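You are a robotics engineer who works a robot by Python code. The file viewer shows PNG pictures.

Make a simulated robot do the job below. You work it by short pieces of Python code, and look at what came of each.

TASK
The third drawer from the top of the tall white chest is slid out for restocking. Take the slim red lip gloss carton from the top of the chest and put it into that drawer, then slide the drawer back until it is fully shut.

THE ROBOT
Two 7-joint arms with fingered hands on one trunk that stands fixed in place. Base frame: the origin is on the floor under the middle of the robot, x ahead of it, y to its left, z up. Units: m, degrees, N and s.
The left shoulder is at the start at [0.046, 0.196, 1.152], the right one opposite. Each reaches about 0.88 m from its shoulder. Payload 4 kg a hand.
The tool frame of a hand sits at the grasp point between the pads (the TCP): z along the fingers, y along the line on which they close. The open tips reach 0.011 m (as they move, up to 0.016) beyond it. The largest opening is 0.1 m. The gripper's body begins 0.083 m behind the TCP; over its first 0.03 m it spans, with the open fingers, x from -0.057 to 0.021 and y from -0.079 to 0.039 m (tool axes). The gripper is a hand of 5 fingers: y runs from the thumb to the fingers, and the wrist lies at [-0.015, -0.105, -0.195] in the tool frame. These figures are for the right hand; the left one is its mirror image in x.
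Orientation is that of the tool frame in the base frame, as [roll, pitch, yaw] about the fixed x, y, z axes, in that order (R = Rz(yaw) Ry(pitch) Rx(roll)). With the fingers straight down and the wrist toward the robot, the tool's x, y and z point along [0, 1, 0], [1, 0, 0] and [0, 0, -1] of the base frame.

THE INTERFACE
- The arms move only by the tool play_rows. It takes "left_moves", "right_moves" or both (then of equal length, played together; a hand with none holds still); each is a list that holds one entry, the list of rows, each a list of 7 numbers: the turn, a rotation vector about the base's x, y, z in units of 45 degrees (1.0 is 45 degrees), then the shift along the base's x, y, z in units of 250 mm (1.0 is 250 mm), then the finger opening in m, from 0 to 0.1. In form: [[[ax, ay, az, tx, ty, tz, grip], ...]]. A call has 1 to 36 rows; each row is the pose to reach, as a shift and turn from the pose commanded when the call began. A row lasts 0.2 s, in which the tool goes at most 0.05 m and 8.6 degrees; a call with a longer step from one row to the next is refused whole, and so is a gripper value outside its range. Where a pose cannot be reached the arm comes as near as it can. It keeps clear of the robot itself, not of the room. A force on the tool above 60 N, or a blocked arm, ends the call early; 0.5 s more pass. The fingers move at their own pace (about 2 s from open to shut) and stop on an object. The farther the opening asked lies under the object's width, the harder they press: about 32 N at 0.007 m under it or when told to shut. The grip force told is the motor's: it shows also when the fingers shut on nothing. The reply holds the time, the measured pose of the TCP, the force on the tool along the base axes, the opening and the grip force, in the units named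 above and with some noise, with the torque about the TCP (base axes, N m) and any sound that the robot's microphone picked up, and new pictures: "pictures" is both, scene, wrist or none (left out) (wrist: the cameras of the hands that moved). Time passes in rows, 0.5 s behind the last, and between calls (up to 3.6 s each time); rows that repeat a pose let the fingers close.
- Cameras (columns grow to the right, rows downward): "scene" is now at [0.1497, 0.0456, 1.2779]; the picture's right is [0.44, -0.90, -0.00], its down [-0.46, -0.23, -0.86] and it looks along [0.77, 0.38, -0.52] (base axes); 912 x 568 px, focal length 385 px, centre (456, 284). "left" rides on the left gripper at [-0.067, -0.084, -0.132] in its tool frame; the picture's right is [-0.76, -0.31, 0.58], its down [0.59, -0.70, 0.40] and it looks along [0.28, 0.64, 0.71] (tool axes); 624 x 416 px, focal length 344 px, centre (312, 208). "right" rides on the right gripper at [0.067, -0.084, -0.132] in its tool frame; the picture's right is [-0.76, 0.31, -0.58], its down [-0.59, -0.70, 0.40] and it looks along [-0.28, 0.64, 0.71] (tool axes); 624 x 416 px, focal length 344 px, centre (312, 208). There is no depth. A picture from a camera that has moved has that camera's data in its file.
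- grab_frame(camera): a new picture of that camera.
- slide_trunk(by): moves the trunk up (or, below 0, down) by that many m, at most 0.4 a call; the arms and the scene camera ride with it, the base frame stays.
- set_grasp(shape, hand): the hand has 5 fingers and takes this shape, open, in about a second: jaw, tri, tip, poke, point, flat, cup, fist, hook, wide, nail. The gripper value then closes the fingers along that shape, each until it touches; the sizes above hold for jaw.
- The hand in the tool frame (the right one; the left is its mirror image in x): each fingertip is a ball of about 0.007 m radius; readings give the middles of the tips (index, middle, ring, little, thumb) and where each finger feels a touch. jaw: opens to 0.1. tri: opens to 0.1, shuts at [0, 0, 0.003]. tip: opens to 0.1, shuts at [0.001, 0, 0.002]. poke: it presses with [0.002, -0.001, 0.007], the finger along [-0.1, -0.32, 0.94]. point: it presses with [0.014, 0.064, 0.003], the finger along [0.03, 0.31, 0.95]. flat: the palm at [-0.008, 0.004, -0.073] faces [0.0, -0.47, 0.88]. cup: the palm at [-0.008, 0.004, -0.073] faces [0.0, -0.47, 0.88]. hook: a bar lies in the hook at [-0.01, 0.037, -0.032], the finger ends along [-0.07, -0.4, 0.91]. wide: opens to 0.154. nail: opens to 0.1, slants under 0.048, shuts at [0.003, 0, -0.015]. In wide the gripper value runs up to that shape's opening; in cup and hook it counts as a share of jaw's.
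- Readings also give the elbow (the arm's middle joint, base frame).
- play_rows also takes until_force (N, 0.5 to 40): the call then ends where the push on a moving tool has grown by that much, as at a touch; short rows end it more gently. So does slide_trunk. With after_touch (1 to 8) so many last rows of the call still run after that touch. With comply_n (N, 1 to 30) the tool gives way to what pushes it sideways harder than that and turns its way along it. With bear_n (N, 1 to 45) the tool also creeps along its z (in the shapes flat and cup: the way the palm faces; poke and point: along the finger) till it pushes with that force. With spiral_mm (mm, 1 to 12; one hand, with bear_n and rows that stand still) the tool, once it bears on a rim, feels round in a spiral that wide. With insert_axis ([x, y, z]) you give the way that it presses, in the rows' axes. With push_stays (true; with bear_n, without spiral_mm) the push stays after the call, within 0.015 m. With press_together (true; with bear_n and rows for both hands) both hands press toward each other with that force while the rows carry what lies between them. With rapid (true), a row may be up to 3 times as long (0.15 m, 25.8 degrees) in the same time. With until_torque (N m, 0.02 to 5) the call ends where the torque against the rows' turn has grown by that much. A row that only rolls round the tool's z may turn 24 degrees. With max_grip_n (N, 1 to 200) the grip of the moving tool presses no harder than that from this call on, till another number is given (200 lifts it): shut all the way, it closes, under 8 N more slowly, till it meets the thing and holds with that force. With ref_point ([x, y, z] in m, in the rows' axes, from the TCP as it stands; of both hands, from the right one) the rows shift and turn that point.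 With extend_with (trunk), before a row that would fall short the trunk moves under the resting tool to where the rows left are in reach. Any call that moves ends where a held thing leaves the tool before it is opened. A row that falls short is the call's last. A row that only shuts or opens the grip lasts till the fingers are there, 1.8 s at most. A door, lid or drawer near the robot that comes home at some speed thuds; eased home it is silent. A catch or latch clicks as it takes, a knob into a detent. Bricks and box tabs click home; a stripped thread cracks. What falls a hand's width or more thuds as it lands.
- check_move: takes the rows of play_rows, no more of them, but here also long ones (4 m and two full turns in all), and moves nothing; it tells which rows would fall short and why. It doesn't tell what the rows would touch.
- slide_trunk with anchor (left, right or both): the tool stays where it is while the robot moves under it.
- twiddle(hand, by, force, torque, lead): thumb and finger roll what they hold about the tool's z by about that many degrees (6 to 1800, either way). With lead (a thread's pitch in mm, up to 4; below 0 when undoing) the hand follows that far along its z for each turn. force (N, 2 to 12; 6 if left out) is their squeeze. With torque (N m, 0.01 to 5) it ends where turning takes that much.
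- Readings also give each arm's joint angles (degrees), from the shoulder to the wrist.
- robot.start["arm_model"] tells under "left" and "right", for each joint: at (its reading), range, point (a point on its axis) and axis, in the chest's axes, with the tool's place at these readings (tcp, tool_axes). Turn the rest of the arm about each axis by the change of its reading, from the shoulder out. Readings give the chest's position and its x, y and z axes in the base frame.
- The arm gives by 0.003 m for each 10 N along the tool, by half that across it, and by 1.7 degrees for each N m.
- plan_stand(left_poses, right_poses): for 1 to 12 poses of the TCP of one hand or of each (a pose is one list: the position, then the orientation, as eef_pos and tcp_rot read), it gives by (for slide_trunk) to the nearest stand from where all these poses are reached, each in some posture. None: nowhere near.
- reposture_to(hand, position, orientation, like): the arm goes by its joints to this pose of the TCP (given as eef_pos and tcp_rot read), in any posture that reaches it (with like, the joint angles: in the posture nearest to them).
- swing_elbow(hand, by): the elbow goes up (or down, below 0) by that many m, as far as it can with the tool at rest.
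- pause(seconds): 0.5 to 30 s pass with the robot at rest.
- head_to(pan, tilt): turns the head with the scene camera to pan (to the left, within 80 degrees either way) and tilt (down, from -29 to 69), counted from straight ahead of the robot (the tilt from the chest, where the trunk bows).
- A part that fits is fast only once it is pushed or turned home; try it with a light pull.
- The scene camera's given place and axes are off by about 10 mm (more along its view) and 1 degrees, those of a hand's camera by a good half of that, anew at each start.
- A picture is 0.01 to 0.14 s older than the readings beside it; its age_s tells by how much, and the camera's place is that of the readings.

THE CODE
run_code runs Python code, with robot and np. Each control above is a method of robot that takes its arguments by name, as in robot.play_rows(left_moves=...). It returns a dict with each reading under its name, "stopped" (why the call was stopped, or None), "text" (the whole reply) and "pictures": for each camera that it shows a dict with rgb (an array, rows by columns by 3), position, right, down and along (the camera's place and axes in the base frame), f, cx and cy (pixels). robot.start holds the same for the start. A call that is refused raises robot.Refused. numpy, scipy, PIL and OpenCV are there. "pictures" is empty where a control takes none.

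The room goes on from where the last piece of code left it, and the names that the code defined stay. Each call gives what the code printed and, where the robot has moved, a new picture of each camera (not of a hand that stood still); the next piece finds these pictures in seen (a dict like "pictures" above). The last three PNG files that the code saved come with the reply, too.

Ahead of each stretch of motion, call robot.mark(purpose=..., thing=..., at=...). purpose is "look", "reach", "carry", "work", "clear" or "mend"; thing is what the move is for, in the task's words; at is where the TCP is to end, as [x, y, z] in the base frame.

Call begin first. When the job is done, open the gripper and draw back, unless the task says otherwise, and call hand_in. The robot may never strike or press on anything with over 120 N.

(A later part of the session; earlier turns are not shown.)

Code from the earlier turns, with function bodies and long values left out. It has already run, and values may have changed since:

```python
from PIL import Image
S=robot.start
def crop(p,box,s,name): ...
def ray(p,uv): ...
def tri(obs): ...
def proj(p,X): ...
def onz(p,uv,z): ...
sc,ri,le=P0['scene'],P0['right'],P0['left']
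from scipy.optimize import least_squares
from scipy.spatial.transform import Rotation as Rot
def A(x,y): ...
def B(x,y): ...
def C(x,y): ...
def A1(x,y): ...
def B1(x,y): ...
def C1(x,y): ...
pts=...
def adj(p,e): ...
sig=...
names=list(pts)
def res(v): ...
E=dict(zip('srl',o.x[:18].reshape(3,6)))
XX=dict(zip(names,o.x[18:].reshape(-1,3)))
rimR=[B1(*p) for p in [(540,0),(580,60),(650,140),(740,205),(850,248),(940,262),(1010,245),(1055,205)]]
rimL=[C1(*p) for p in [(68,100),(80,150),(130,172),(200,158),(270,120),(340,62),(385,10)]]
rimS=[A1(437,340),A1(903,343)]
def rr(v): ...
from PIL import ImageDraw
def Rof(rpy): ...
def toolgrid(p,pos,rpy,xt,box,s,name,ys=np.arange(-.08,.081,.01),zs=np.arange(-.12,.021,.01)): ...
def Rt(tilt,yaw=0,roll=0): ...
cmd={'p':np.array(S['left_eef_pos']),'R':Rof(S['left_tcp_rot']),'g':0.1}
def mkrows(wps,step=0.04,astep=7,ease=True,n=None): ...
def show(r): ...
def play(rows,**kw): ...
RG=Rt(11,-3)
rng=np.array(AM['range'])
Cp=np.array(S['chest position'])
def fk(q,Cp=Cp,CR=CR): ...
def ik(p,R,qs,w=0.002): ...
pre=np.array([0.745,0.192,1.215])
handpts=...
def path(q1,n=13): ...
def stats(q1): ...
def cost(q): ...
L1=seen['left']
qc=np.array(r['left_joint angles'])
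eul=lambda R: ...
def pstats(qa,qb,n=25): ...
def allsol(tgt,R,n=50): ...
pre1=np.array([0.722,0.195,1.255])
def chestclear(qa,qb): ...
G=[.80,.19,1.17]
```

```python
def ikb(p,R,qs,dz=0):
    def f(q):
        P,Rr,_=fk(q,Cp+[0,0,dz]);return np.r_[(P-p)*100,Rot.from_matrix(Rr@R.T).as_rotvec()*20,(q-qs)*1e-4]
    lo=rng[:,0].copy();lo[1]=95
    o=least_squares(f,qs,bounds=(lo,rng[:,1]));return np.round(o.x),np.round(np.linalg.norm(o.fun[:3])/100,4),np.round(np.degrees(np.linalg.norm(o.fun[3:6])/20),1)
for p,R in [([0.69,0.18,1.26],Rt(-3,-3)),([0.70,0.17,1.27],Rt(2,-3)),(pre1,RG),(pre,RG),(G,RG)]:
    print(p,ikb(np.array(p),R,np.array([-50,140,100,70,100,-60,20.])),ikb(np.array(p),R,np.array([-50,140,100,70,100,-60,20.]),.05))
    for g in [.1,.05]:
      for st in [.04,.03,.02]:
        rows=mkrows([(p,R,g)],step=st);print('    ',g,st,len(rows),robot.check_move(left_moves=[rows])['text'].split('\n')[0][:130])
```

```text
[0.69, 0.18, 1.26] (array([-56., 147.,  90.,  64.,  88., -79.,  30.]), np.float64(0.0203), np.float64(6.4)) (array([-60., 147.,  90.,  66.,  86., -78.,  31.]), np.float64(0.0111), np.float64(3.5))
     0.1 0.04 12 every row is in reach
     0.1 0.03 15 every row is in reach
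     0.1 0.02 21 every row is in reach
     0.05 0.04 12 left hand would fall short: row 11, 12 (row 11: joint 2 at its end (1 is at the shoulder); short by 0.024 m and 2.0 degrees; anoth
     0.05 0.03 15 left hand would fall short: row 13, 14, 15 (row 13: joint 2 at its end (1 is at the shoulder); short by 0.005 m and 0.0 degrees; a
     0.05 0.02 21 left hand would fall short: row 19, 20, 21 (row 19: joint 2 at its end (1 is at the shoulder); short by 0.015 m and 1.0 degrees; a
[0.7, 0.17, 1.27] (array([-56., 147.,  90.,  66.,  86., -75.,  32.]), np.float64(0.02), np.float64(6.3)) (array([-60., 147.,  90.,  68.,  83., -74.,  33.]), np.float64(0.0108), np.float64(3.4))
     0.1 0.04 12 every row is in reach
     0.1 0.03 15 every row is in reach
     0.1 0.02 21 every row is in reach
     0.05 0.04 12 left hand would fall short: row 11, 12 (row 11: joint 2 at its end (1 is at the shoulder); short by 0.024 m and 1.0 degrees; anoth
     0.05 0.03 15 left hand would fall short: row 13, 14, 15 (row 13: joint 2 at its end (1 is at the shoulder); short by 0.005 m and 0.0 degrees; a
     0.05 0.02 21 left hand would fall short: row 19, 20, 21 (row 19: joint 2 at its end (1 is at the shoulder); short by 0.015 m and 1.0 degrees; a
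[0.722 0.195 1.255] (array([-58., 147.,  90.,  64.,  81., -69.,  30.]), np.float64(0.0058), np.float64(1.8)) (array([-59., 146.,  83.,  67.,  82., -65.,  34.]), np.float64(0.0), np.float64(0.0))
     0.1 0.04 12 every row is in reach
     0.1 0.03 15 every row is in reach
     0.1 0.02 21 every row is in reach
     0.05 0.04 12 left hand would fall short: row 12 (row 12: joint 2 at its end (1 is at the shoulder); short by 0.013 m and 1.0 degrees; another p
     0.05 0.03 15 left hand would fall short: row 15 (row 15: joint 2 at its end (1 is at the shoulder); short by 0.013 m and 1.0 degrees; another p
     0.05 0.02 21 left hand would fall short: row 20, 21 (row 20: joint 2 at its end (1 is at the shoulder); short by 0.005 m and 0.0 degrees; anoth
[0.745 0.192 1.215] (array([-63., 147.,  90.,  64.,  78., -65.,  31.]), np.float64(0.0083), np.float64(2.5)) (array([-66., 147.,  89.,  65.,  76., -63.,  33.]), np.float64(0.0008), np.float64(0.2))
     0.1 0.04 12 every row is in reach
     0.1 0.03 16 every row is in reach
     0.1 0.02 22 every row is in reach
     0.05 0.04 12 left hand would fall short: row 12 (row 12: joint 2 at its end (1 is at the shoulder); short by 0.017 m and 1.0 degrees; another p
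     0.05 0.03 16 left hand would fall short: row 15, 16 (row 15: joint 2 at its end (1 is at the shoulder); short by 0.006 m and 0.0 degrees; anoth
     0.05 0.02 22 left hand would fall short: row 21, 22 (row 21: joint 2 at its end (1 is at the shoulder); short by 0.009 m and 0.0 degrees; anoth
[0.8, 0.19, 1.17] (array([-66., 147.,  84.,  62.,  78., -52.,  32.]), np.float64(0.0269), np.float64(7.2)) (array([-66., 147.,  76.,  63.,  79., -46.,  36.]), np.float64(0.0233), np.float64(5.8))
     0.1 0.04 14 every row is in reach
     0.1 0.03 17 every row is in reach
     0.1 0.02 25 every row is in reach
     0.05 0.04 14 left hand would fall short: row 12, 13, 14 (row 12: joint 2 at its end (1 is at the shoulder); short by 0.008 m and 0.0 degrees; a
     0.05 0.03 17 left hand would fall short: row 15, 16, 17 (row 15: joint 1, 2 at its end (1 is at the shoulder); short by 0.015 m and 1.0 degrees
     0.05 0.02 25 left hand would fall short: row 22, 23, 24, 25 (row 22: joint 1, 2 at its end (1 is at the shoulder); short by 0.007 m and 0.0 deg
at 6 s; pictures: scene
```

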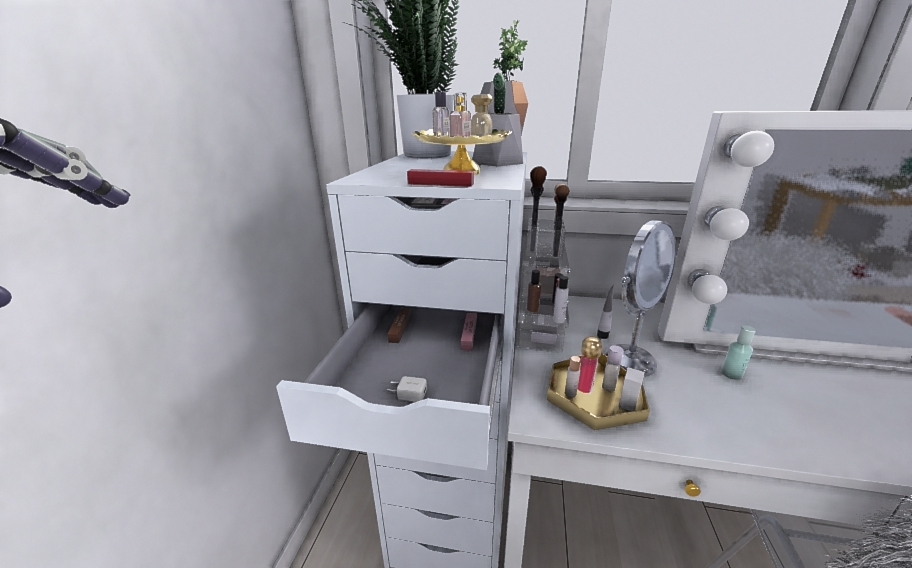

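```python
handpts=np.array([[-.014,.064,.007],[.011,.066,.011],[.035,.066,.007],[.05,.06,-.014],[0,-.066,.01],[-.024,.04,-.08],[.058,.04,-.08],[0,-.08,-.1],[-.08,-.084,-.132]])
def ik3(p,R,qs,q3):
    def f(q):
        P,Rr,_=fk(q);return np.r_[(P-p)*100,Rot.from_matrix(Rr@R.T).as_rotvec()*20,(q[2]-q3)*.1]
    return least_squares(f,qs).x
for p,tl in [([0.70,0.17,1.27],2),([0.68,0.17,1.28],-2),([0.67,0.16,1.30],0)]:
    R=Rt(tl,-3);p=np.array(p);print(p,tl,ikb(p,R,np.array([-50,140,100,70,100,-60,20.]),.03)[1:])
    q=np.array([103,7,-19,49,22,-104,7.])
    for q3 in range(-15,-146,-18):
        q=ik3(p,R,q,q3);s=pstats(qc,q);print('  ',np.round(q),{k:float(round(s[k],3)) for k in ['dev','sink','hy','wy']},round(chestclear(qc,q),3))
```

```text
[0.7  0.17 1.27] 2 (np.float64(0.0143), np.float64(4.5))
   [ 102.    6.  -15.   49.   18. -105.    6.] {'dev': 0.207, 'sink': 0.0, 'hy': 0.531, 'wy': 0.493} 0.045
   [ 105.   13.  -33.   49.   37. -101.   13.] {'dev': 0.178, 'sink': 0.0, 'hy': 0.525, 'wy': 0.498} 0.048
   [110.  18. -51.  49.  54. -96.  19.] {'dev': 0.158, 'sink': 0.0, 'hy': 0.523, 'wy': 0.503} 0.048
   [116.  22. -69.  49.  70. -89.  22.] {'dev': 0.146, 'sink': 0.01, 'hy': 0.521, 'wy': 0.508} 0.025
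   [123.  23. -87.  49.  85. -82.  24.] {'dev': 0.139, 'sink': 0.035, 'hy': 0.518, 'wy': 0.511} 0.013
   [ 131.   22. -105.   49.  100.  -75.   23.] {'dev': 0.138, 'sink': 0.058, 'hy': 0.513, 'wy': 0.512} 0.01
   [ 137.   19. -123.   49.  116.  -68.   21.] {'dev': 0.145, 'sink': 0.084, 'hy': 0.505, 'wy': 0.51} 0.008
   [ 143.   15. -141.   49.  135.  -62.   16.] {'dev': 0.169, 'sink': 0.113, 'hy': 0.497, 'wy': 0.507} 0.008
[0.68 0.17 1.28] -2 (np.float64(0.0153), np.float64(4.9))
   [ 105.    6.  -15.   47.   19. -110.    6.] {'dev': 0.211, 'sink': 0.0, 'hy': 0.537, 'wy': 0.496} 0.059
   [ 108.   12.  -33.   47.   38. -106.   13.] {'dev': 0.181, 'sink': 0.0, 'hy': 0.528, 'wy': 0.501} 0.063
   [ 112.   17.  -51.   47.   56. -100.   18.] {'dev': 0.161, 'sink': 0.0, 'hy': 0.525, 'wy': 0.506} 0.054
   [118.  21. -69.  47.  72. -94.  21.] {'dev': 0.148, 'sink': 0.008, 'hy': 0.522, 'wy': 0.51} 0.034
   [125.  22. -87.  47.  88. -87.  23.] {'dev': 0.142, 'sink': 0.033, 'hy': 0.518, 'wy': 0.513} 0.026
   [ 132.   21. -105.   47.  103.  -80.   22.] {'dev': 0.141, 'sink': 0.057, 'hy': 0.513, 'wy': 0.513} 0.025
   [ 138.   19. -123.   47.  119.  -74.   19.] {'dev': 0.15, 'sink': 0.082, 'hy': 0.506, 'wy': 0.512} 0.025
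   [ 144.   14. -141.   47.  137.  -68.   14.] {'dev': 0.174, 'sink': 0.111, 'hy': 0.497, 'wy': 0.508} 0.027
[0.67 0.16 1.3 ] 0 (np.float64(0.015), np.float64(4.7))
   [ 105.    5.  -15.   50.   19. -111.    7.] {'dev': 0.205, 'sink': 0.0, 'hy': 0.526, 'wy': 0.489} 0.067
   [ 109.   12.  -33.   50.   39. -107.   15.] {'dev': 0.176, 'sink': 0.0, 'hy': 0.52, 'wy': 0.495} 0.071
   [ 114.   18.  -51.   50.   56. -101.   20.] {'dev': 0.157, 'sink': 0.0, 'hy': 0.518, 'wy': 0.5} 0.07
   [120.  21. -69.  50.  72. -94.  24.] {'dev': 0.145, 'sink': 0.001, 'hy': 0.516, 'wy': 0.506} 0.051
   [127.  22. -87.  50.  88. -87.  25.] {'dev': 0.138, 'sink': 0.024, 'hy': 0.513, 'wy': 0.509} 0.04
   [ 134.   22. -105.   50.  103.  -80.   24.] {'dev': 0.138, 'sink': 0.045, 'hy': 0.508, 'wy': 0.509} 0.035
   [ 141.   19. -123.   50.  119.  -73.   22.] {'dev': 0.146, 'sink': 0.068, 'hy': 0.502, 'wy': 0.508} 0.035
   [ 147.   14. -141.   50.  137.  -67.   17.] {'dev': 0.17, 'sink': 0.095, 'hy': 0.494, 'wy': 0.504} 0.035
at 6 s; pictures: none, as the robot has not moved
```

```python
robot.mark(purpose="reach",thing="red lip gloss carton",at=[0.68,0.17,1.28])
p1=np.array([0.68,0.17,1.28]);R1=Rt(-2,-3)
r=robot.reposture_to(hand='left',position=p1.tolist(),orientation=eul(R1),like=[114,18,-56,47,60,-98,19])
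show(r);cmd['p']=p1.copy();cmd['R']=R1.copy()
for w in [[(pre,RG,.038),(G,RG,.038)],[(pre,RG,.038),(G,RG,.02),([.71,.19,1.19],RG,.02),([.71,.19,.855],RG,.02)]]:
    print(robot.check_move(left_moves=[mkrows(w)])['text'])
```

```text
stopped None
t 10.9
left_eef_pos [0.6806, 0.1708, 1.2804]
left_tcp_rot [-177.8, 0.1, 87.0]
left_ft_force [-0.2, -0.6, 0.1]
left_torque [0.03, 0.0, 0.0]
left_opening 0.0998
left_finger_force 0.0
left_fingertips [[-0.0069, 0.0553, 0.0], [0.0109, 0.057, 0.0041], [0.0277, 0.0584, 0.0003], [0.0423, 0.0522, -0.0212], [-0.0003, -0.0581, 0.0027]]
left_elbow [0.3558, 0.2862, 1.2827]
left_joint angles [114.6, 19.5, -59.5, 47.8, 64.0, -97.5, 20.2]
chest position [0.0255, -0.0007, 1.1548]
[]
every row is in reach
left fingertips at the last pose, as now bent (base frame): [[0.854, 0.181, 1.18], [0.857, 0.198, 1.177], [0.858, 0.215, 1.181], [0.85, 0.23, 1.201], [0.744, 0.193, 1.156]]
every row is in reach
left fingertips at the last pose, as now bent (base frame): [[0.764, 0.181, 0.865], [0.767, 0.198, 0.862], [0.768, 0.215, 0.866], [0.76, 0.23, 0.886], [0.654, 0.193, 0.841]]
at 11 s; pictures: scene, left
```

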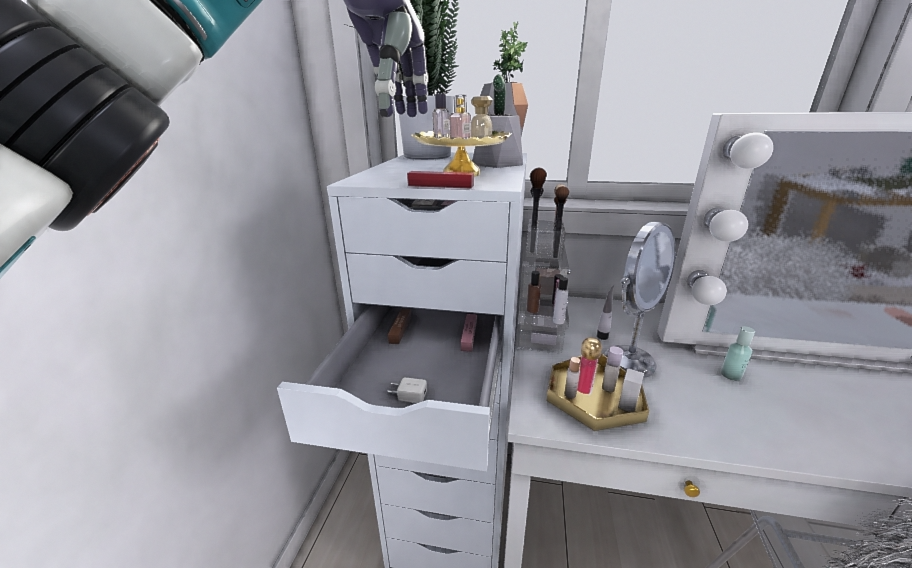

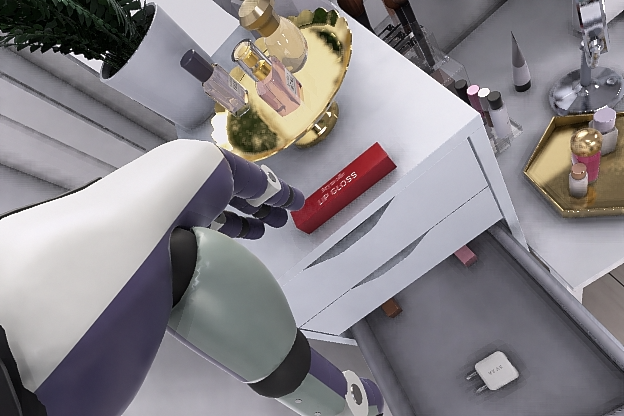

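```python
L2=seen['left'];H4=seen['scene'];r2=r
crop(L2,(270,90,510,290),5,'a.png')
crop(L1,(290,0,550,240),5,'b.png')
crop(L2,(190,0,390,180),5,'c.png')
for nm,p in [('L1',L1),('L2',L2)]:
    q=adj(p,E['l']);print(nm,{n:np.round(proj(q,XX[n]),1).tolist() for n in ['TFL','TFR','cBFL','cBFR','cTBL','cTBR','d1TR','d1TL','d2BL','d2BR','chg']})
```

```text
L1 {'TFL': [305.3, 131.2], 'TFR': [490.1, -12.7], 'cBFL': [374.4, 72.8], 'cBFR': [436.9, 25.4], 'cTBL': [364.2, 60.7], 'cTBR': [425.3, 13.2], 'd1TR': [484.6, 6.4], 'd1TL': [318.5, 133.8], 'd2BL': [385.2, 224.6], 'd2BR': [531.0, 123.6], 'chg': [528.9, 236.1]}
L2 {'TFL': [224.9, 328.7], 'TFR': [480.9, 112.9], 'cBFL': [309.4, 233.3], 'cBFR': [397.6, 165.8], 'cTBL': [291.1, 212.1], 'cTBR': [378.4, 141.9], 'd1TR': [469.4, 136.3], 'd1TL': [243.8, 318.5], 'd2BL': [338.7, 335.5], 'd2BR': [503.7, 217.5], 'chg': [496.2, 370.0]}
at 11 s; pictures: a.png, b.png, c.png
```

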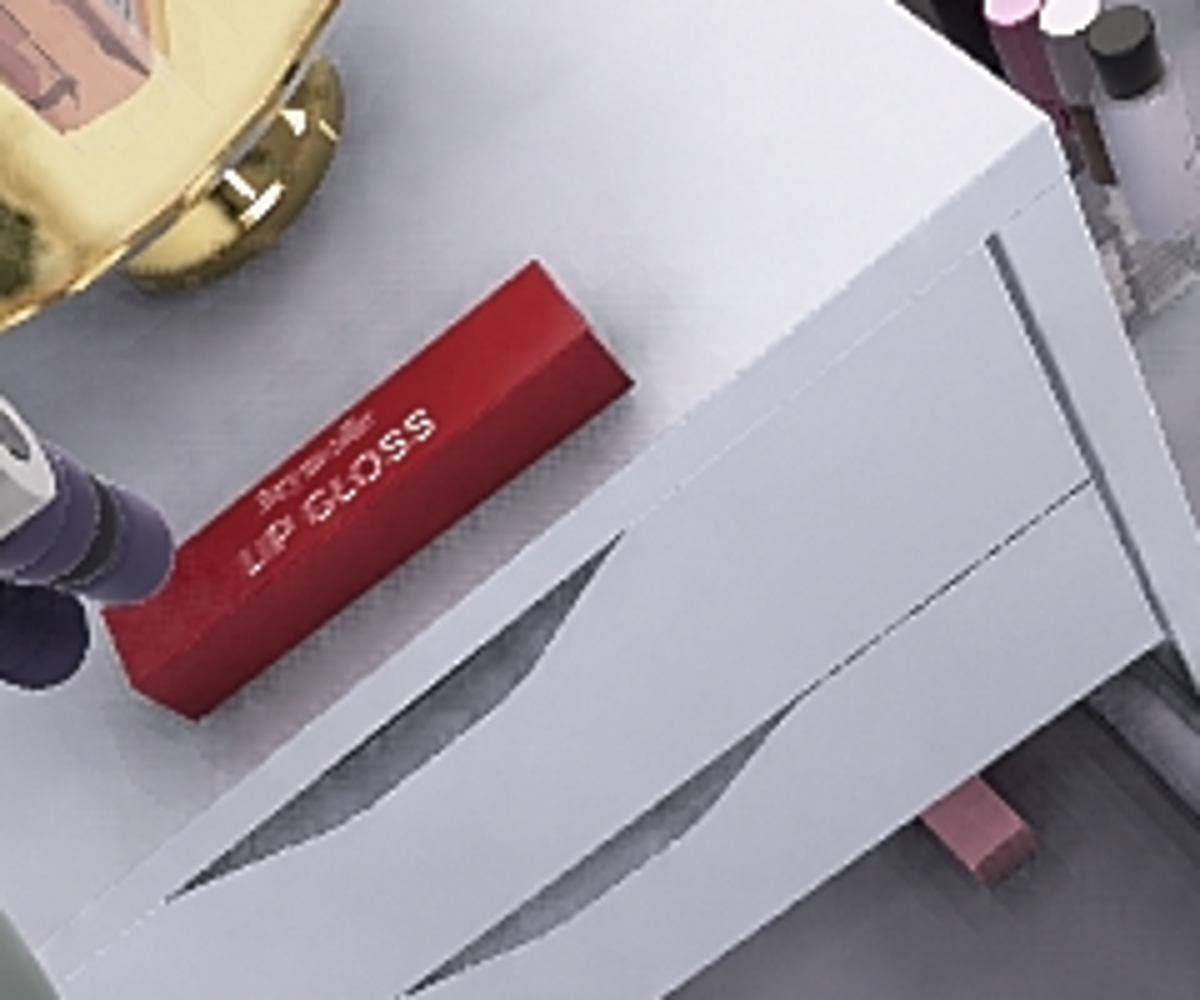

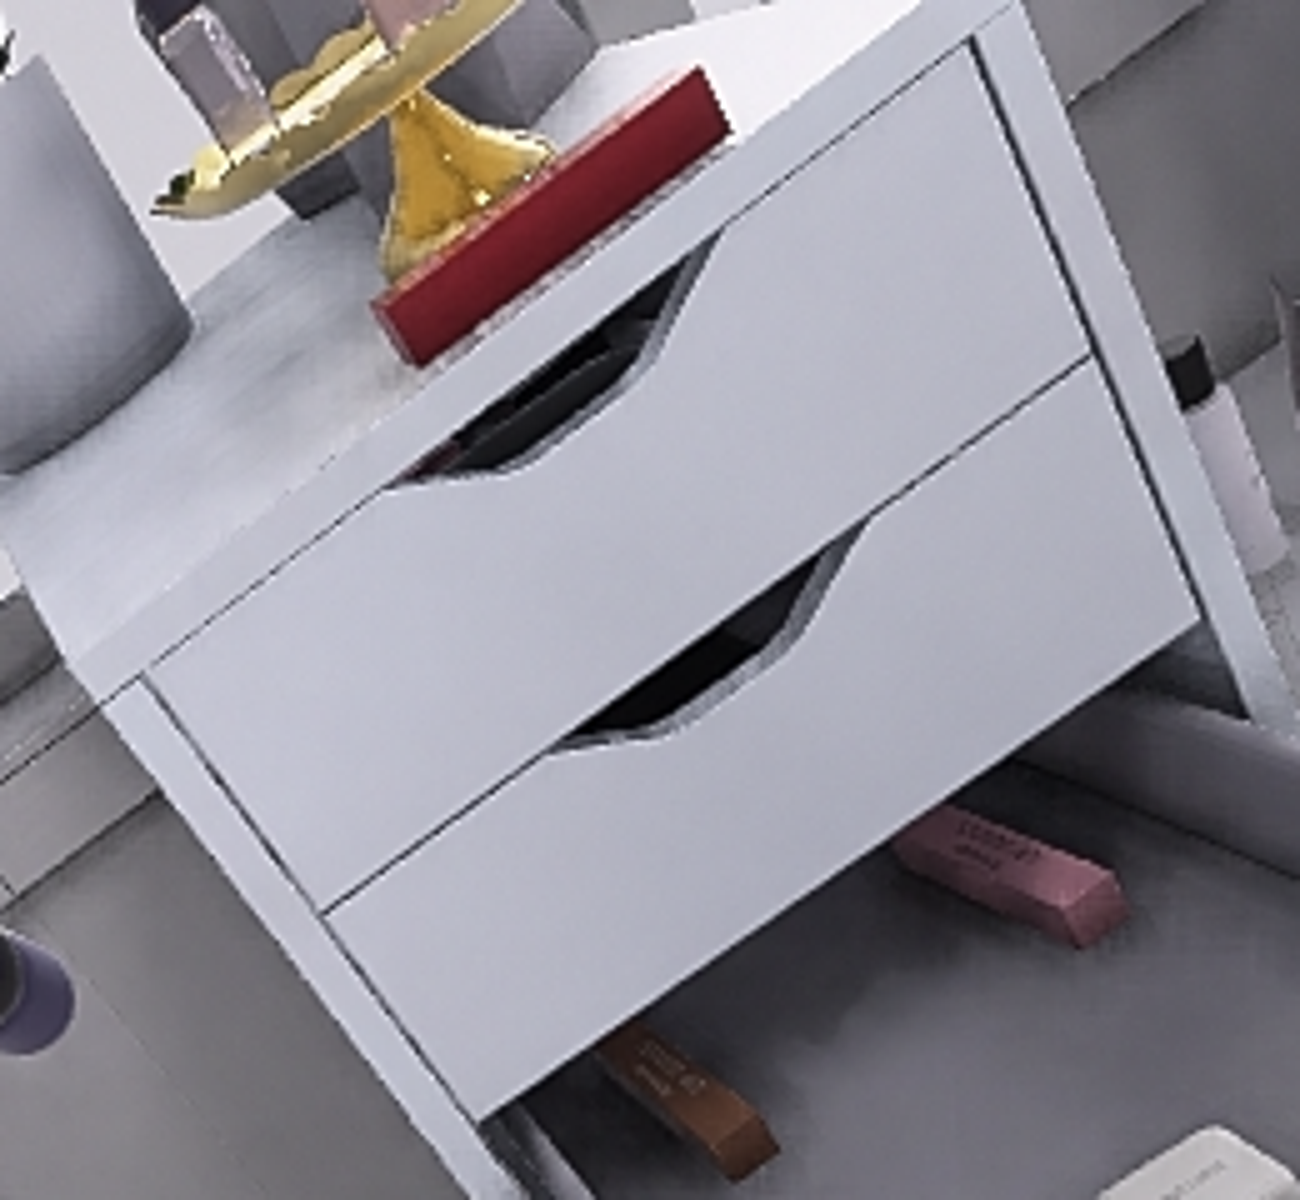

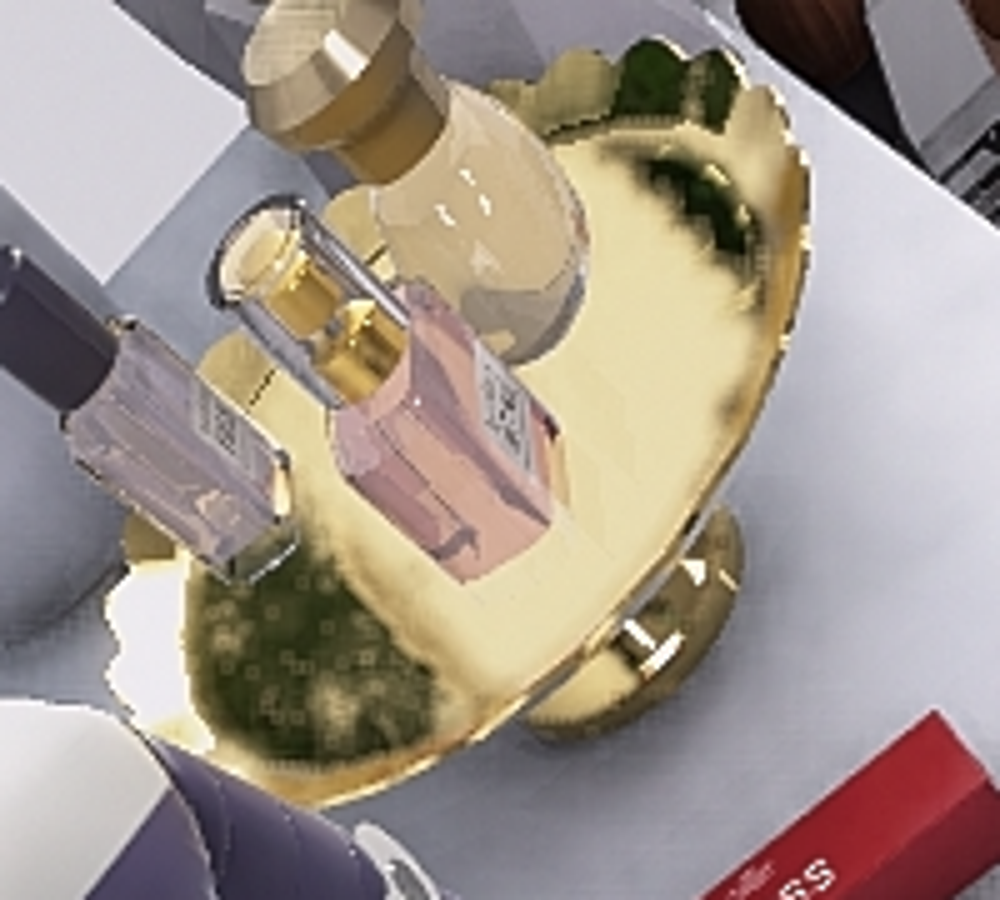

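```python
def D2(x,y): return (270+x/5-.5,90+y/5-.5)
def D1(x,y): return (290+x/5-.5,y/5-.5)
def D3(x,y): return (190+x/5-.5,y/5-.5)
views={'s':(sc,'s'),'r':(ri,'r'),'l':(le,'l'),'l1':(L1,'l'),'l2':(L2,'l')}
for n,uv in {'TFR':D2(1049,119),'cBFL':D2(196,720),'cBFR':D2(635,383),'cTBL':D2(100,611),'cTBR':D2(536,259),'d1TR':D2(990,238),'d2BR':D2(1166,638),'pkBR':D2(1034,853),'pkBL':D2(987,886)}.items(): pts[n]['l2']=uv
for n,uv in {'TFL':D1(68,660),'cBFL':D1(418,368),'cBFR':D1(733,130),'cTBL':D1(368,305),'d1TR':D1(972,38),'d1TL':D1(143,675),'d2BL':D1(479,1121),'d2BR':D1(1200,618),'pkBR':D1(1131,912),'pkBL':D1(1082,950),'brBR':D1(780,1150),'brBL':D1(733,1183)}.items(): pts[n]['l1']=uv
pts['cTFR']={'l2':D2(588,325),'l1':D1(700,67),'r':B1(647,403)}
pts['cTFL']={'l2':D2(133,686),'l1':D1(380,310),'r':B1(332,147)}
def bundle():
    global E,XX,names
    names=list(pts);vk=list(views)
    X0=np.array([tri([(adj(views[c][0],E[views[c][1]]),np.array(uv)) for c,uv in pts[n].items()])[0] for n in names])
    nv=len(vk)
    def res(v):
        Ee=dict(zip('srl',v[:18].reshape(3,6)));Pe=v[18:18+6*nv].reshape(nv,6)
        cs={c:adj(views[c][0],Ee[views[c][1]]+Pe[i]) for i,c in enumerate(vk)}
        X=dict(zip(names,v[18+6*nv:].reshape(-1,3)));r=[]
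        for n in names:
            for c,uv in pts[n].items(): r+=list((np.array(proj(cs[c],X[n]))-uv)/0.5)
        for c in 'srl': r+=list(Ee[c]/sig[c])
        r+=list((Pe/np.array([.0005]*3+[.001]*3)).ravel())
        for a,b in [('TFL','TFR'),('dTLo','dTRo'),('d2BL','d2BR'),('dTRo','dTRi'),('brBR','pkBR'),('TFL','cBFL'),('TFR','cBFR'),('dBLo','dBRo'),('d1TL','d1TR')]: r.append((X[a][2]-X[b][2])/.001)
        for a,b in [('d1TR','d2BR'),('d1TL','d2BL'),('dTRo','dBRo'),('dTLo','dBLo')]: r+=list((X[a][:2]-X[b][:2])/.001)
        return np.array(r)
    o=least_squares(res,np.r_[np.concatenate([E[c] for c in 'srl']),np.zeros(6*nv),X0.ravel()],loss='soft_l1',x_scale=.001)
    E=dict(zip('srl',o.x[:18].reshape(3,6)));XX=dict(zip(names,o.x[18+6*nv:].reshape(-1,3)))
    print(np.round(o.x[:18].reshape(3,6),4),np.sqrt(np.mean(o.fun**2)))
    sd=np.sqrt(np.diag(np.linalg.inv(o.jac.T@o.jac)))[18+6*nv:].reshape(-1,3)
    for n,s in zip(names,sd): print(n,np.round(XX[n],4),np.round(s,4))
bundle()
sc2,ri2,le2,L2a,L1a=adj(sc,E['s']),adj(ri,E['r']),adj(le,E['l']),adj(L2,E['l']),adj(L1,E['l'])
rim2=[D3(*p) for p in [(320,808),(400,783),(480,738),(580,660),(660,575),(730,470),(790,340),(810,200),(740,65),(650,38),(105,620),(112,690)]]
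def rr(v):
    r=[];th=np.linspace(0,2*np.pi,1500)
    Xc=np.c_[v[0]+v[3]*np.cos(th),v[1]+v[3]*np.sin(th),v[2]+0*th]
    for cam,pp in [(ri2,rimR),(le2,rimL),(sc2,rimS),(L2a,rim2),(L1a,[D1(150,208)])]:
        V=Xc-cam['position'];z=V@cam['along'];U=np.c_[cam['cx']+cam['f']*(V@cam['right'])/z,cam['cy']+cam['f']*(V@cam['down'])/z]
        for p in pp: r.append(np.min(np.linalg.norm(U-p,axis=1)))
    return r
o2=least_squares(rr,[.92,.14,1.227,.092],diff_step=3e-4);print(o2.x,np.round(o2.fun,1))
for cam in [L2,L2a]:
    print([np.round(proj(cam,np.array(r2['left_eef_pos'])+Rof(r2['left_tcp_rot'])@t),1).tolist() for t in np.array(r2['left_fingertips'])])
```

```text
[[ 0.009   0.0025  0.0008  0.005  -0.0129  0.0044]
 [-0.0024 -0.0001  0.0007  0.0123  0.0001  0.0055]
 [-0.0013 -0.0006 -0.014  -0.0012  0.0033  0.0044]] 0.6848599309731364
TFL [0.7683 0.3485 1.157 ] [0.003  0.0033 0.0025]
TFR [0.7746 0.0228 1.1571] [0.0021 0.003  0.0025]
cBFL [0.7931 0.2117 1.1571] [0.0022 0.0031 0.0026]
cBFR [0.7874 0.1026 1.1573] [0.0021 0.003  0.0026]
cTBL [0.8138 0.2111 1.1774] [0.0022 0.0031 0.0026]
cTBR [0.8081 0.1018 1.1778] [0.0022 0.003  0.0026]
d1TR [0.7747 0.0391 1.1397] [0.0021 0.003  0.0025]
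d1TL [0.7737 0.3338 1.1392] [0.0028 0.0033 0.0026]
dTRo [0.5255 0.0396 0.9317] [0.0024 0.003  0.0027]
dTRi [0.538  0.0394 0.9325] [0.0024 0.003  0.0027]
dBRo [0.5251 0.0392 0.8301] [0.0025 0.0031 0.0028]
dTLo [0.5247 0.3317 0.9314] [0.0028 0.0034 0.0028]
dTLi [0.5367 0.3312 0.9327] [0.0028 0.0034 0.0031]
dBLo [0.5247 0.3316 0.8306] [0.0028 0.0035 0.0029]
d2BL [0.7737 0.3324 0.9337] [0.0028 0.0034 0.0026]
d2BR [0.7747 0.0398 0.9335] [0.0022 0.0031 0.0025]
brBR [0.7775 0.2474 0.8443] [0.0028 0.0033 0.0026]
brBL [0.777  0.2678 0.8436] [0.0029 0.0033 0.0027]
pkBR [0.7767 0.0997 0.8446] [0.0026 0.0033 0.0027]
pkBL [0.7776 0.1184 0.8431] [0.0026 0.0032 0.0026]
chg [0.6382 0.176  0.8671] [0.0026 0.0032 0.0029]
notchR [0.5271 0.1195 0.9295] [0.0026 0.0031 0.003 ]
notchL [0.5272 0.2438 0.9279] [0.0027 0.0032 0.0031]
tableFL [0.6821 0.0168 0.7386] [0.0042 0.0038 0.0048]
cTFR [0.7883 0.1028 1.1774] [0.0022 0.003  0.0027]
cTFL [0.7933 0.2121 1.1771] [0.0021 0.0032 0.0026]
[0.91832769 0.14224802 1.2299942  0.09298166] [1.3 1.  0.9 1.4 0.3 0.1 0.7 0.9 0.6 1.  0.3 0.2 0.2 0.2 0.1 0.1 0.  0.2
 0.2 0.1 0.4 0.5 0.2 0.2 0.7 0.7 0.7 1.  0.2 0.5]
[[288.2, 187.3], [270.0, 206.4], [245.5, 218.6], [202.4, 227.2], [359.4, 401.3]]
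[[290.7, 189.3], [273.6, 207.2], [250.6, 218.7], [210.7, 226.9], [357.5, 383.0]]
at 11 s; pictures: none, as the robot has not moved
```

```python
def tipsov(p,r,box,s,name,e=None):
    im=Image.fromarray(p['rgb']).crop(box); im=im.resize((im.width*s,im.height*s),Image.BICUBIC);d=ImageDraw.Draw(im)
    for cam,col in [(p,(255,255,0)),(adj(p,e),(0,255,0))]:
        for t in np.array(r['left_fingertips']):
            X=np.array(r['left_eef_pos'])+Rof(r['left_tcp_rot'])@t;u=(np.array(proj(cam,X))+.5-box[:2])*s
            rad=.007/((X-np.array(cam['position']))@np.array(cam['along']))*cam['f']*s
            d.ellipse([u[0]-rad,u[1]-rad,u[0]+rad,u[1]+rad],outline=col)
    im.save(name)
tipsov(le,S,(190,140,410,416),4,'a.png',E['l'])
tipsov(H4,r2,(340,20,460,130),9,'b.png',E['s'])
```

```text
at 11 s; pictures: a.png, b.png
```

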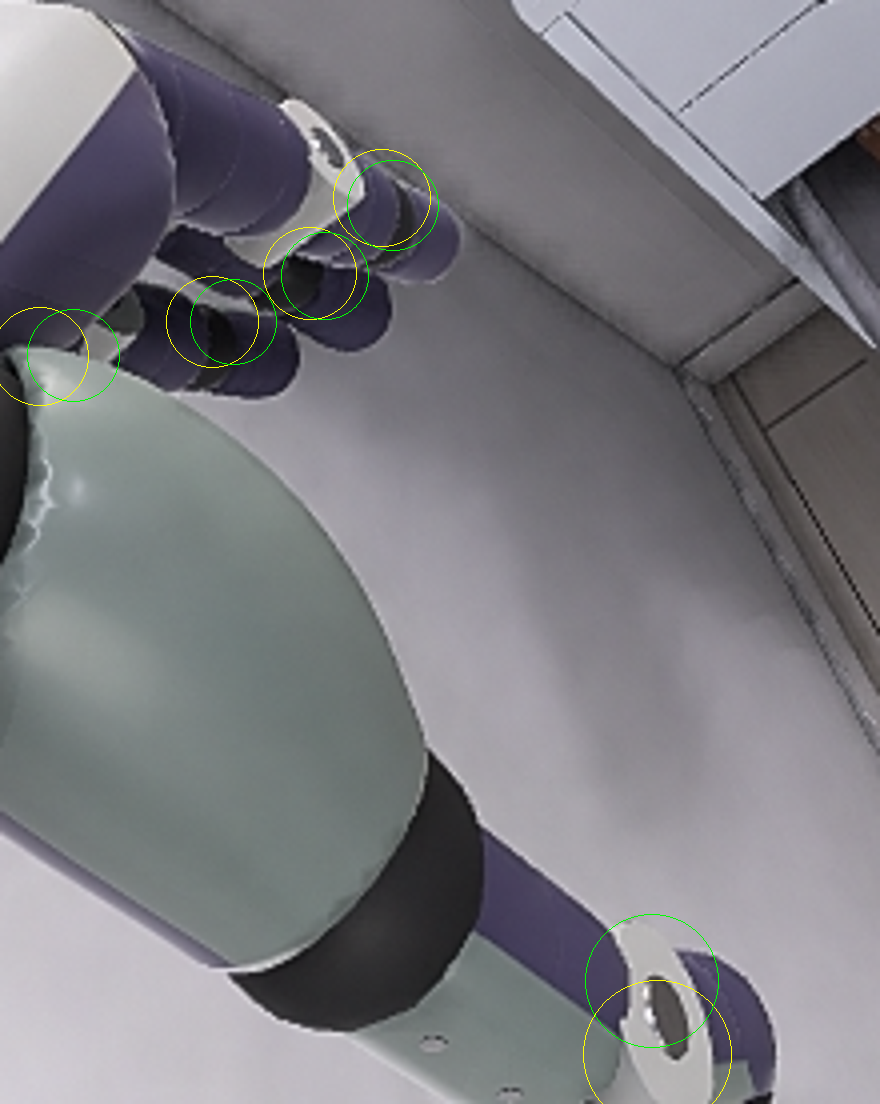

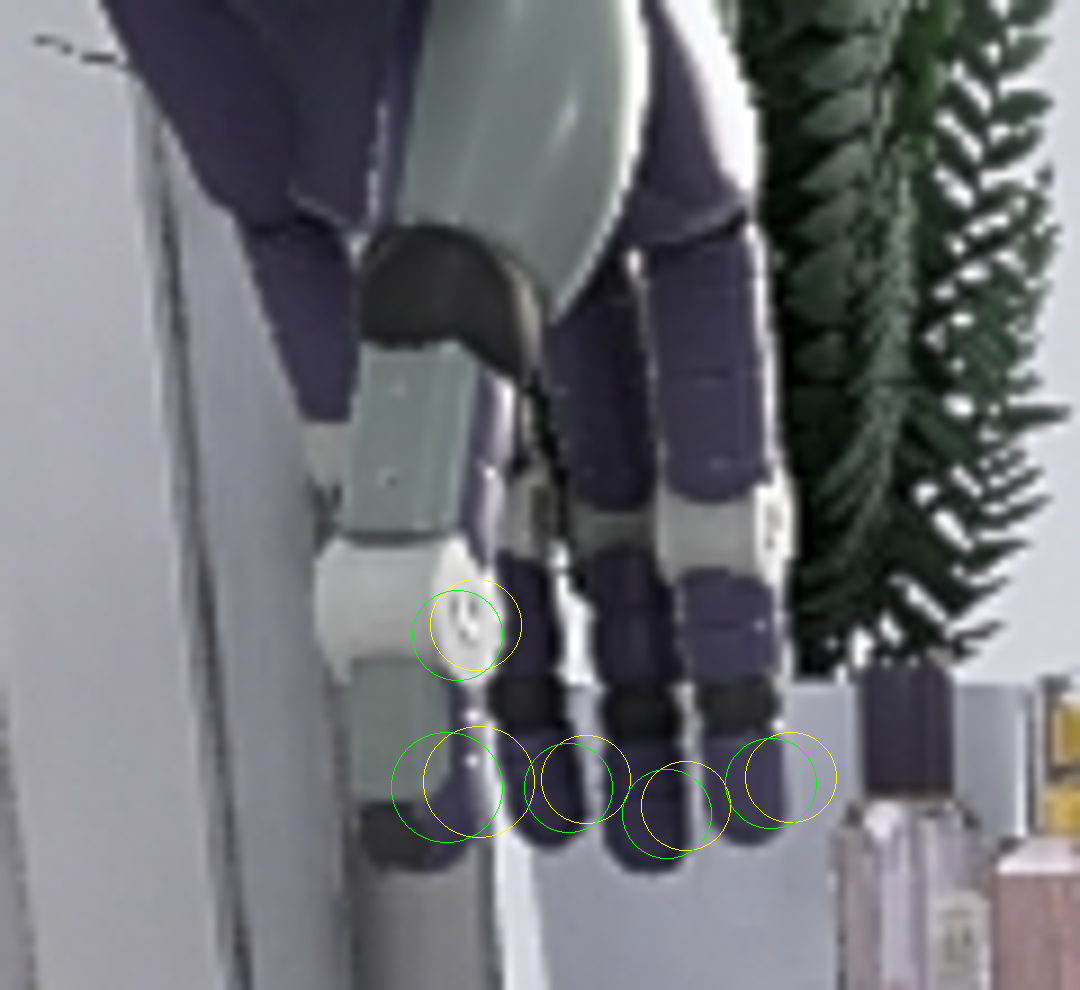

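```python
crop(H4,(320,150,540,330),6,'a.png')
H4a=adj(H4,E['s']);print({n:np.round((np.array(proj(H4a,XX[n]))+.5-[320,150])*6).tolist() for n in ['TFL','TFR','cBFL','cBFR','cTFL','cTFR','d1TR','d1TL','d2BL','d2BR']})
```

```text
{'TFL': [38.0, 219.0], 'TFR': [1208.0, 249.0], 'cBFL': [531.0, 214.0], 'cBFR': [912.0, 229.0], 'cTFL': [525.0, 141.0], 'cTFR': [912.0, 152.0], 'd1TR': [1142.0, 313.0], 'd1TL': [105.0, 279.0], 'd2BL': [200.0, 913.0], 'd2BR': [1105.0, 988.0]}
at 11 s; pictures: a.png
```

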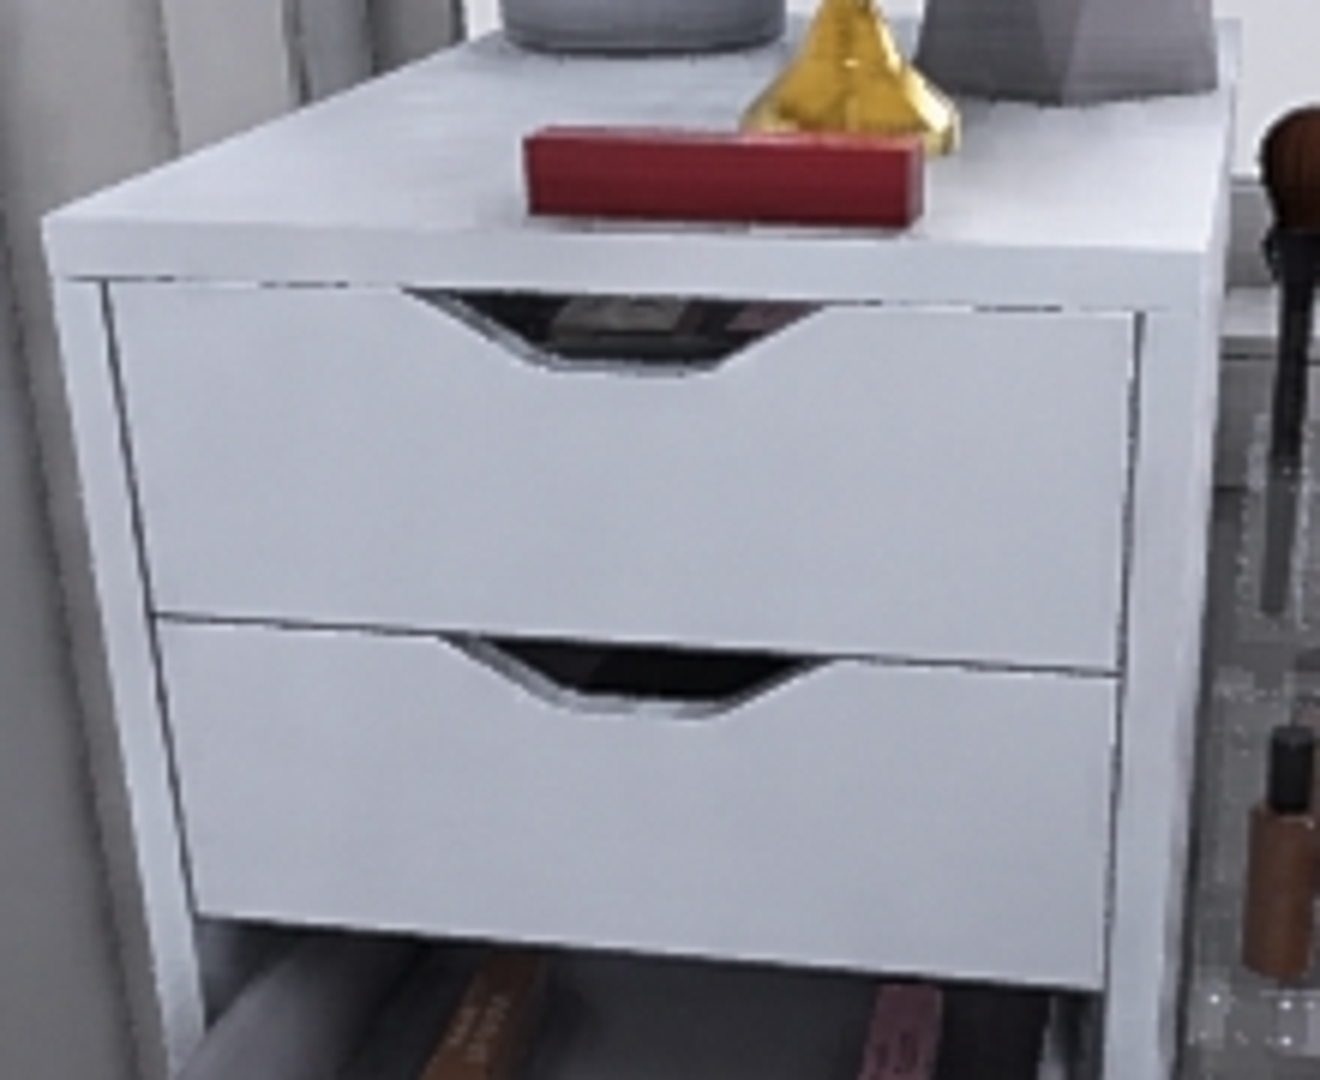

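```python
def D4(x,y): return (320+x/6-.5,150+y/6-.5)
views['h4']=(H4,'s')
for n,uv in {'TFL':D4(42,219),'TFR':D4(1208,251),'cBFL':D4(529,214),'cBFR':D4(909,228),'cTFL':D4(524,139),'cTFR':D4(910,150),'d1TR':D4(1140,313),'d1TL':D4(103,281),'d2BL':D4(197,914),'d2BR':D4(1104,990)}.items(): pts[n]['h4']=uv
def tipw(r,i): return np.array(r['left_eef_pos'])+Rof(r['left_tcp_rot'])@np.array(r['left_fingertips'][i])
anch=[('h4',r2,i,(340+x/9-.5,20+y/9-.5),.7) for i,(x,y) in {0:(745,800),1:(650,828),2:(545,803),4:(415,815)}.items()]
anch+=[('l2',r2,i,(190+x/4-.5,140+y/4-.5),1.5) for i,(x,y) in {0:(415,236),1:(348,306),2:(256,355)}.items()]
def bundle():
    global E,XX,names
    names=list(pts);vk=list(views)
    X0=np.array([tri([(adj(views[c][0],E[views[c][1]]),np.array(uv)) for c,uv in pts[n].items()])[0] for n in names])
    nv=len(vk)
    def res(v):
        ext=v[-1];v=v[:-1]
        Ee=dict(zip('srl',v[:18].reshape(3,6)));Pe=v[18:18+6*nv].reshape(nv,6)
        cs={c:adj(views[c][0],Ee[views[c][1]]+Pe[i]) for i,c in enumerate(vk)}
        X=dict(zip(names,v[18+6*nv:].reshape(-1,3)));r=[ext/.002]
        for n in names:
            for c,uv in pts[n].items(): r+=list((np.array(proj(cs[c],X[n]))-uv)/0.5)
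        for c,rd,i,uv,s in anch: r+=list((np.array(proj(cs[c],tipw(rd,i)+ext*Rof(rd['left_tcp_rot'])[:,2]))-uv)/s)
        for c in 'srl': r+=list(Ee[c]/sig[c])
        r+=list((Pe/np.array([.0005]*3+[.001]*3)).ravel())
        for a,b in [('TFL','TFR'),('dTLo','dTRo'),('d2BL','d2BR'),('dTRo','dTRi'),('brBR','pkBR'),('TFL','cBFL'),('TFR','cBFR'),('dBLo','dBRo'),('d1TL','d1TR')]: r.append((X[a][2]-X[b][2])/.001)
        for a,b in [('d1TR','d2BR'),('d1TL','d2BL'),('dTRo','dBRo'),('dTLo','dBLo')]: r+=list((X[a][:2]-X[b][:2])/.001)
        return np.array(r)
    o=least_squares(res,np.r_[np.concatenate([E[c] for c in 'srl']),np.zeros(6*nv),X0.ravel(),0],loss='soft_l1',x_scale=.001)
    E=dict(zip('srl',o.x[:18].reshape(3,6)));XX=dict(zip(names,o.x[18+6*nv:-1].reshape(-1,3)))
    print(np.round(o.x[:18].reshape(3,6),4),np.sqrt(np.mean(o.fun**2)),'ext',o.x[-1])
    sd=np.sqrt(np.diag(np.linalg.inv(o.jac.T@o.jac)))[18+6*nv:-1].reshape(-1,3)
    for n,s in zip(names,sd): print(n,np.round(XX[n],4),np.round(s,4))
bundle()
sc2,ri2,le2,L2a,L1a=adj(sc,E['s']),adj(ri,E['r']),adj(le,E['l']),adj(L2,E['l']),adj(L1,E['l'])
o2=least_squares(rr,[.92,.14,1.227,.092],diff_step=3e-4);print(o2.x,np.round(o2.fun,1))
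```

```text
[[ 0.0116 -0.0005  0.0031  0.0042 -0.0121  0.0062]
 [ 0.0005 -0.0022  0.0027  0.0114  0.0007  0.0076]
 [-0.0022 -0.0053 -0.0123 -0.0017  0.0038  0.0065]] 0.6796710934015918 ext 0.001422456246060637
TFL [0.7742 0.3463 1.1577] [0.0023 0.0012 0.002 ]
TFR [0.7792 0.0207 1.1576] [0.0012 0.0009 0.002 ]
cBFL [0.7977 0.2097 1.158 ] [0.0013 0.0008 0.002 ]
cBFR [0.7918 0.1006 1.1581] [0.0012 0.0008 0.002 ]
cTBL [0.8184 0.2091 1.1783] [0.0013 0.0008 0.002 ]
cTBR [0.8128 0.0997 1.1784] [0.0014 0.0008 0.0021]
d1TR [0.7791 0.037  1.1404] [0.0013 0.0009 0.0019]
d1TL [0.7788 0.3322 1.14  ] [0.0019 0.001  0.002 ]
dTRo [0.5295 0.0382 0.9325] [0.0016 0.0013 0.0023]
dTRi [0.542  0.038  0.9333] [0.0016 0.0013 0.0023]
dBRo [0.5291 0.0379 0.8308] [0.0017 0.0014 0.0025]
dTLo [0.5294 0.3306 0.9323] [0.0019 0.0016 0.0023]
dTLi [0.5413 0.3299 0.9337] [0.002  0.0015 0.0027]
dBLo [0.5293 0.3305 0.8313] [0.002  0.0017 0.0026]
d2BL [0.7787 0.3311 0.934 ] [0.002  0.0013 0.0021]
d2BR [0.779  0.0379 0.9337] [0.0014 0.0011 0.0021]
brBR [0.7825 0.2459 0.8443] [0.0021 0.0013 0.0024]
brBL [0.7821 0.2664 0.8435] [0.0022 0.0013 0.0025]
pkBR [0.7813 0.0979 0.8447] [0.0019 0.0013 0.0024]
pkBL [0.7821 0.1167 0.8432] [0.0019 0.0012 0.0024]
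chg [0.6426 0.1745 0.8677] [0.0018 0.0013 0.0027]
notchR [0.5313 0.1181 0.9303] [0.0018 0.0013 0.0026]
notchL [0.5316 0.2425 0.9288] [0.0019 0.0013 0.0026]
tableFL [0.6864 0.0152 0.7387] [0.0038 0.0024 0.0048]
cTFR [0.7924 0.1008 1.1787] [0.0014 0.0008 0.002 ]
cTFL [0.7977 0.2099 1.1784] [0.0013 0.0008 0.002 ]
[0.92311067 0.14017827 1.23046001 0.09303499] [1.4 1.1 0.7 1.3 0.2 0.  0.6 1.1 0.9 1.  0.1 0.4 0.5 0.4 0.4 0.1 0.  0.2
 0.2 0.2 0.3 0.4 0.1 0.1 0.6 0.7 0.6 1.  0.3 1.1]
at 11 s; pictures: none, as the robot has not moved
```

```python
robot.mark(purpose="reach",thing="red lip gloss carton",at=[0.806,0.189,1.173])
cmd['g']=0.038
rows=mkrows([([0.73,0.183,1.235],Rt(7,-3),.038),([0.778,0.190,1.203],RG,.038)],n=10)
r=play(rows,pictures='both');r3=r;L3=r['pictures']['left'];H5=r['pictures']['scene']
RR=robot.grab_frame(camera='right')['pictures']['right']
tipsov(L3,r3,(150,80,450,400),4,'a.png',E['l'])
tipsov(RR,r3,(0,0,220,160),6,'b.png',E['r'])
tipsov(H5,r3,(360,90,520,200),8,'c.png',E['s'])
```

```text
stopped None
t 13.3
left_eef_pos [0.7777, 0.1899, 1.2037]
left_tcp_rot [169.3, -0.3, 86.9]
left_ft_force [0.3, 1.6, -0.4]
left_torque [0.02, -0.02, 0.06]
left_opening 0.0381
left_finger_force 0.0
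left_fingertips [[-0.0059, 0.0259, 0.0037], [0.0108, 0.0255, 0.0044], [0.0274, 0.0268, 0.0007], [0.0426, 0.0273, -0.0114], [0.0003, -0.027, 0.0024]]
left_elbow [0.3686, 0.2876, 1.224]
left_joint angles [104.6, 19.9, -59.1, 44.4, 56.3, -74.5, 16.5]
chest position [0.0254, -0.0009, 1.1548]
[]
at 13 s; pictures: scene, left, a.png, b.png, c.png
```

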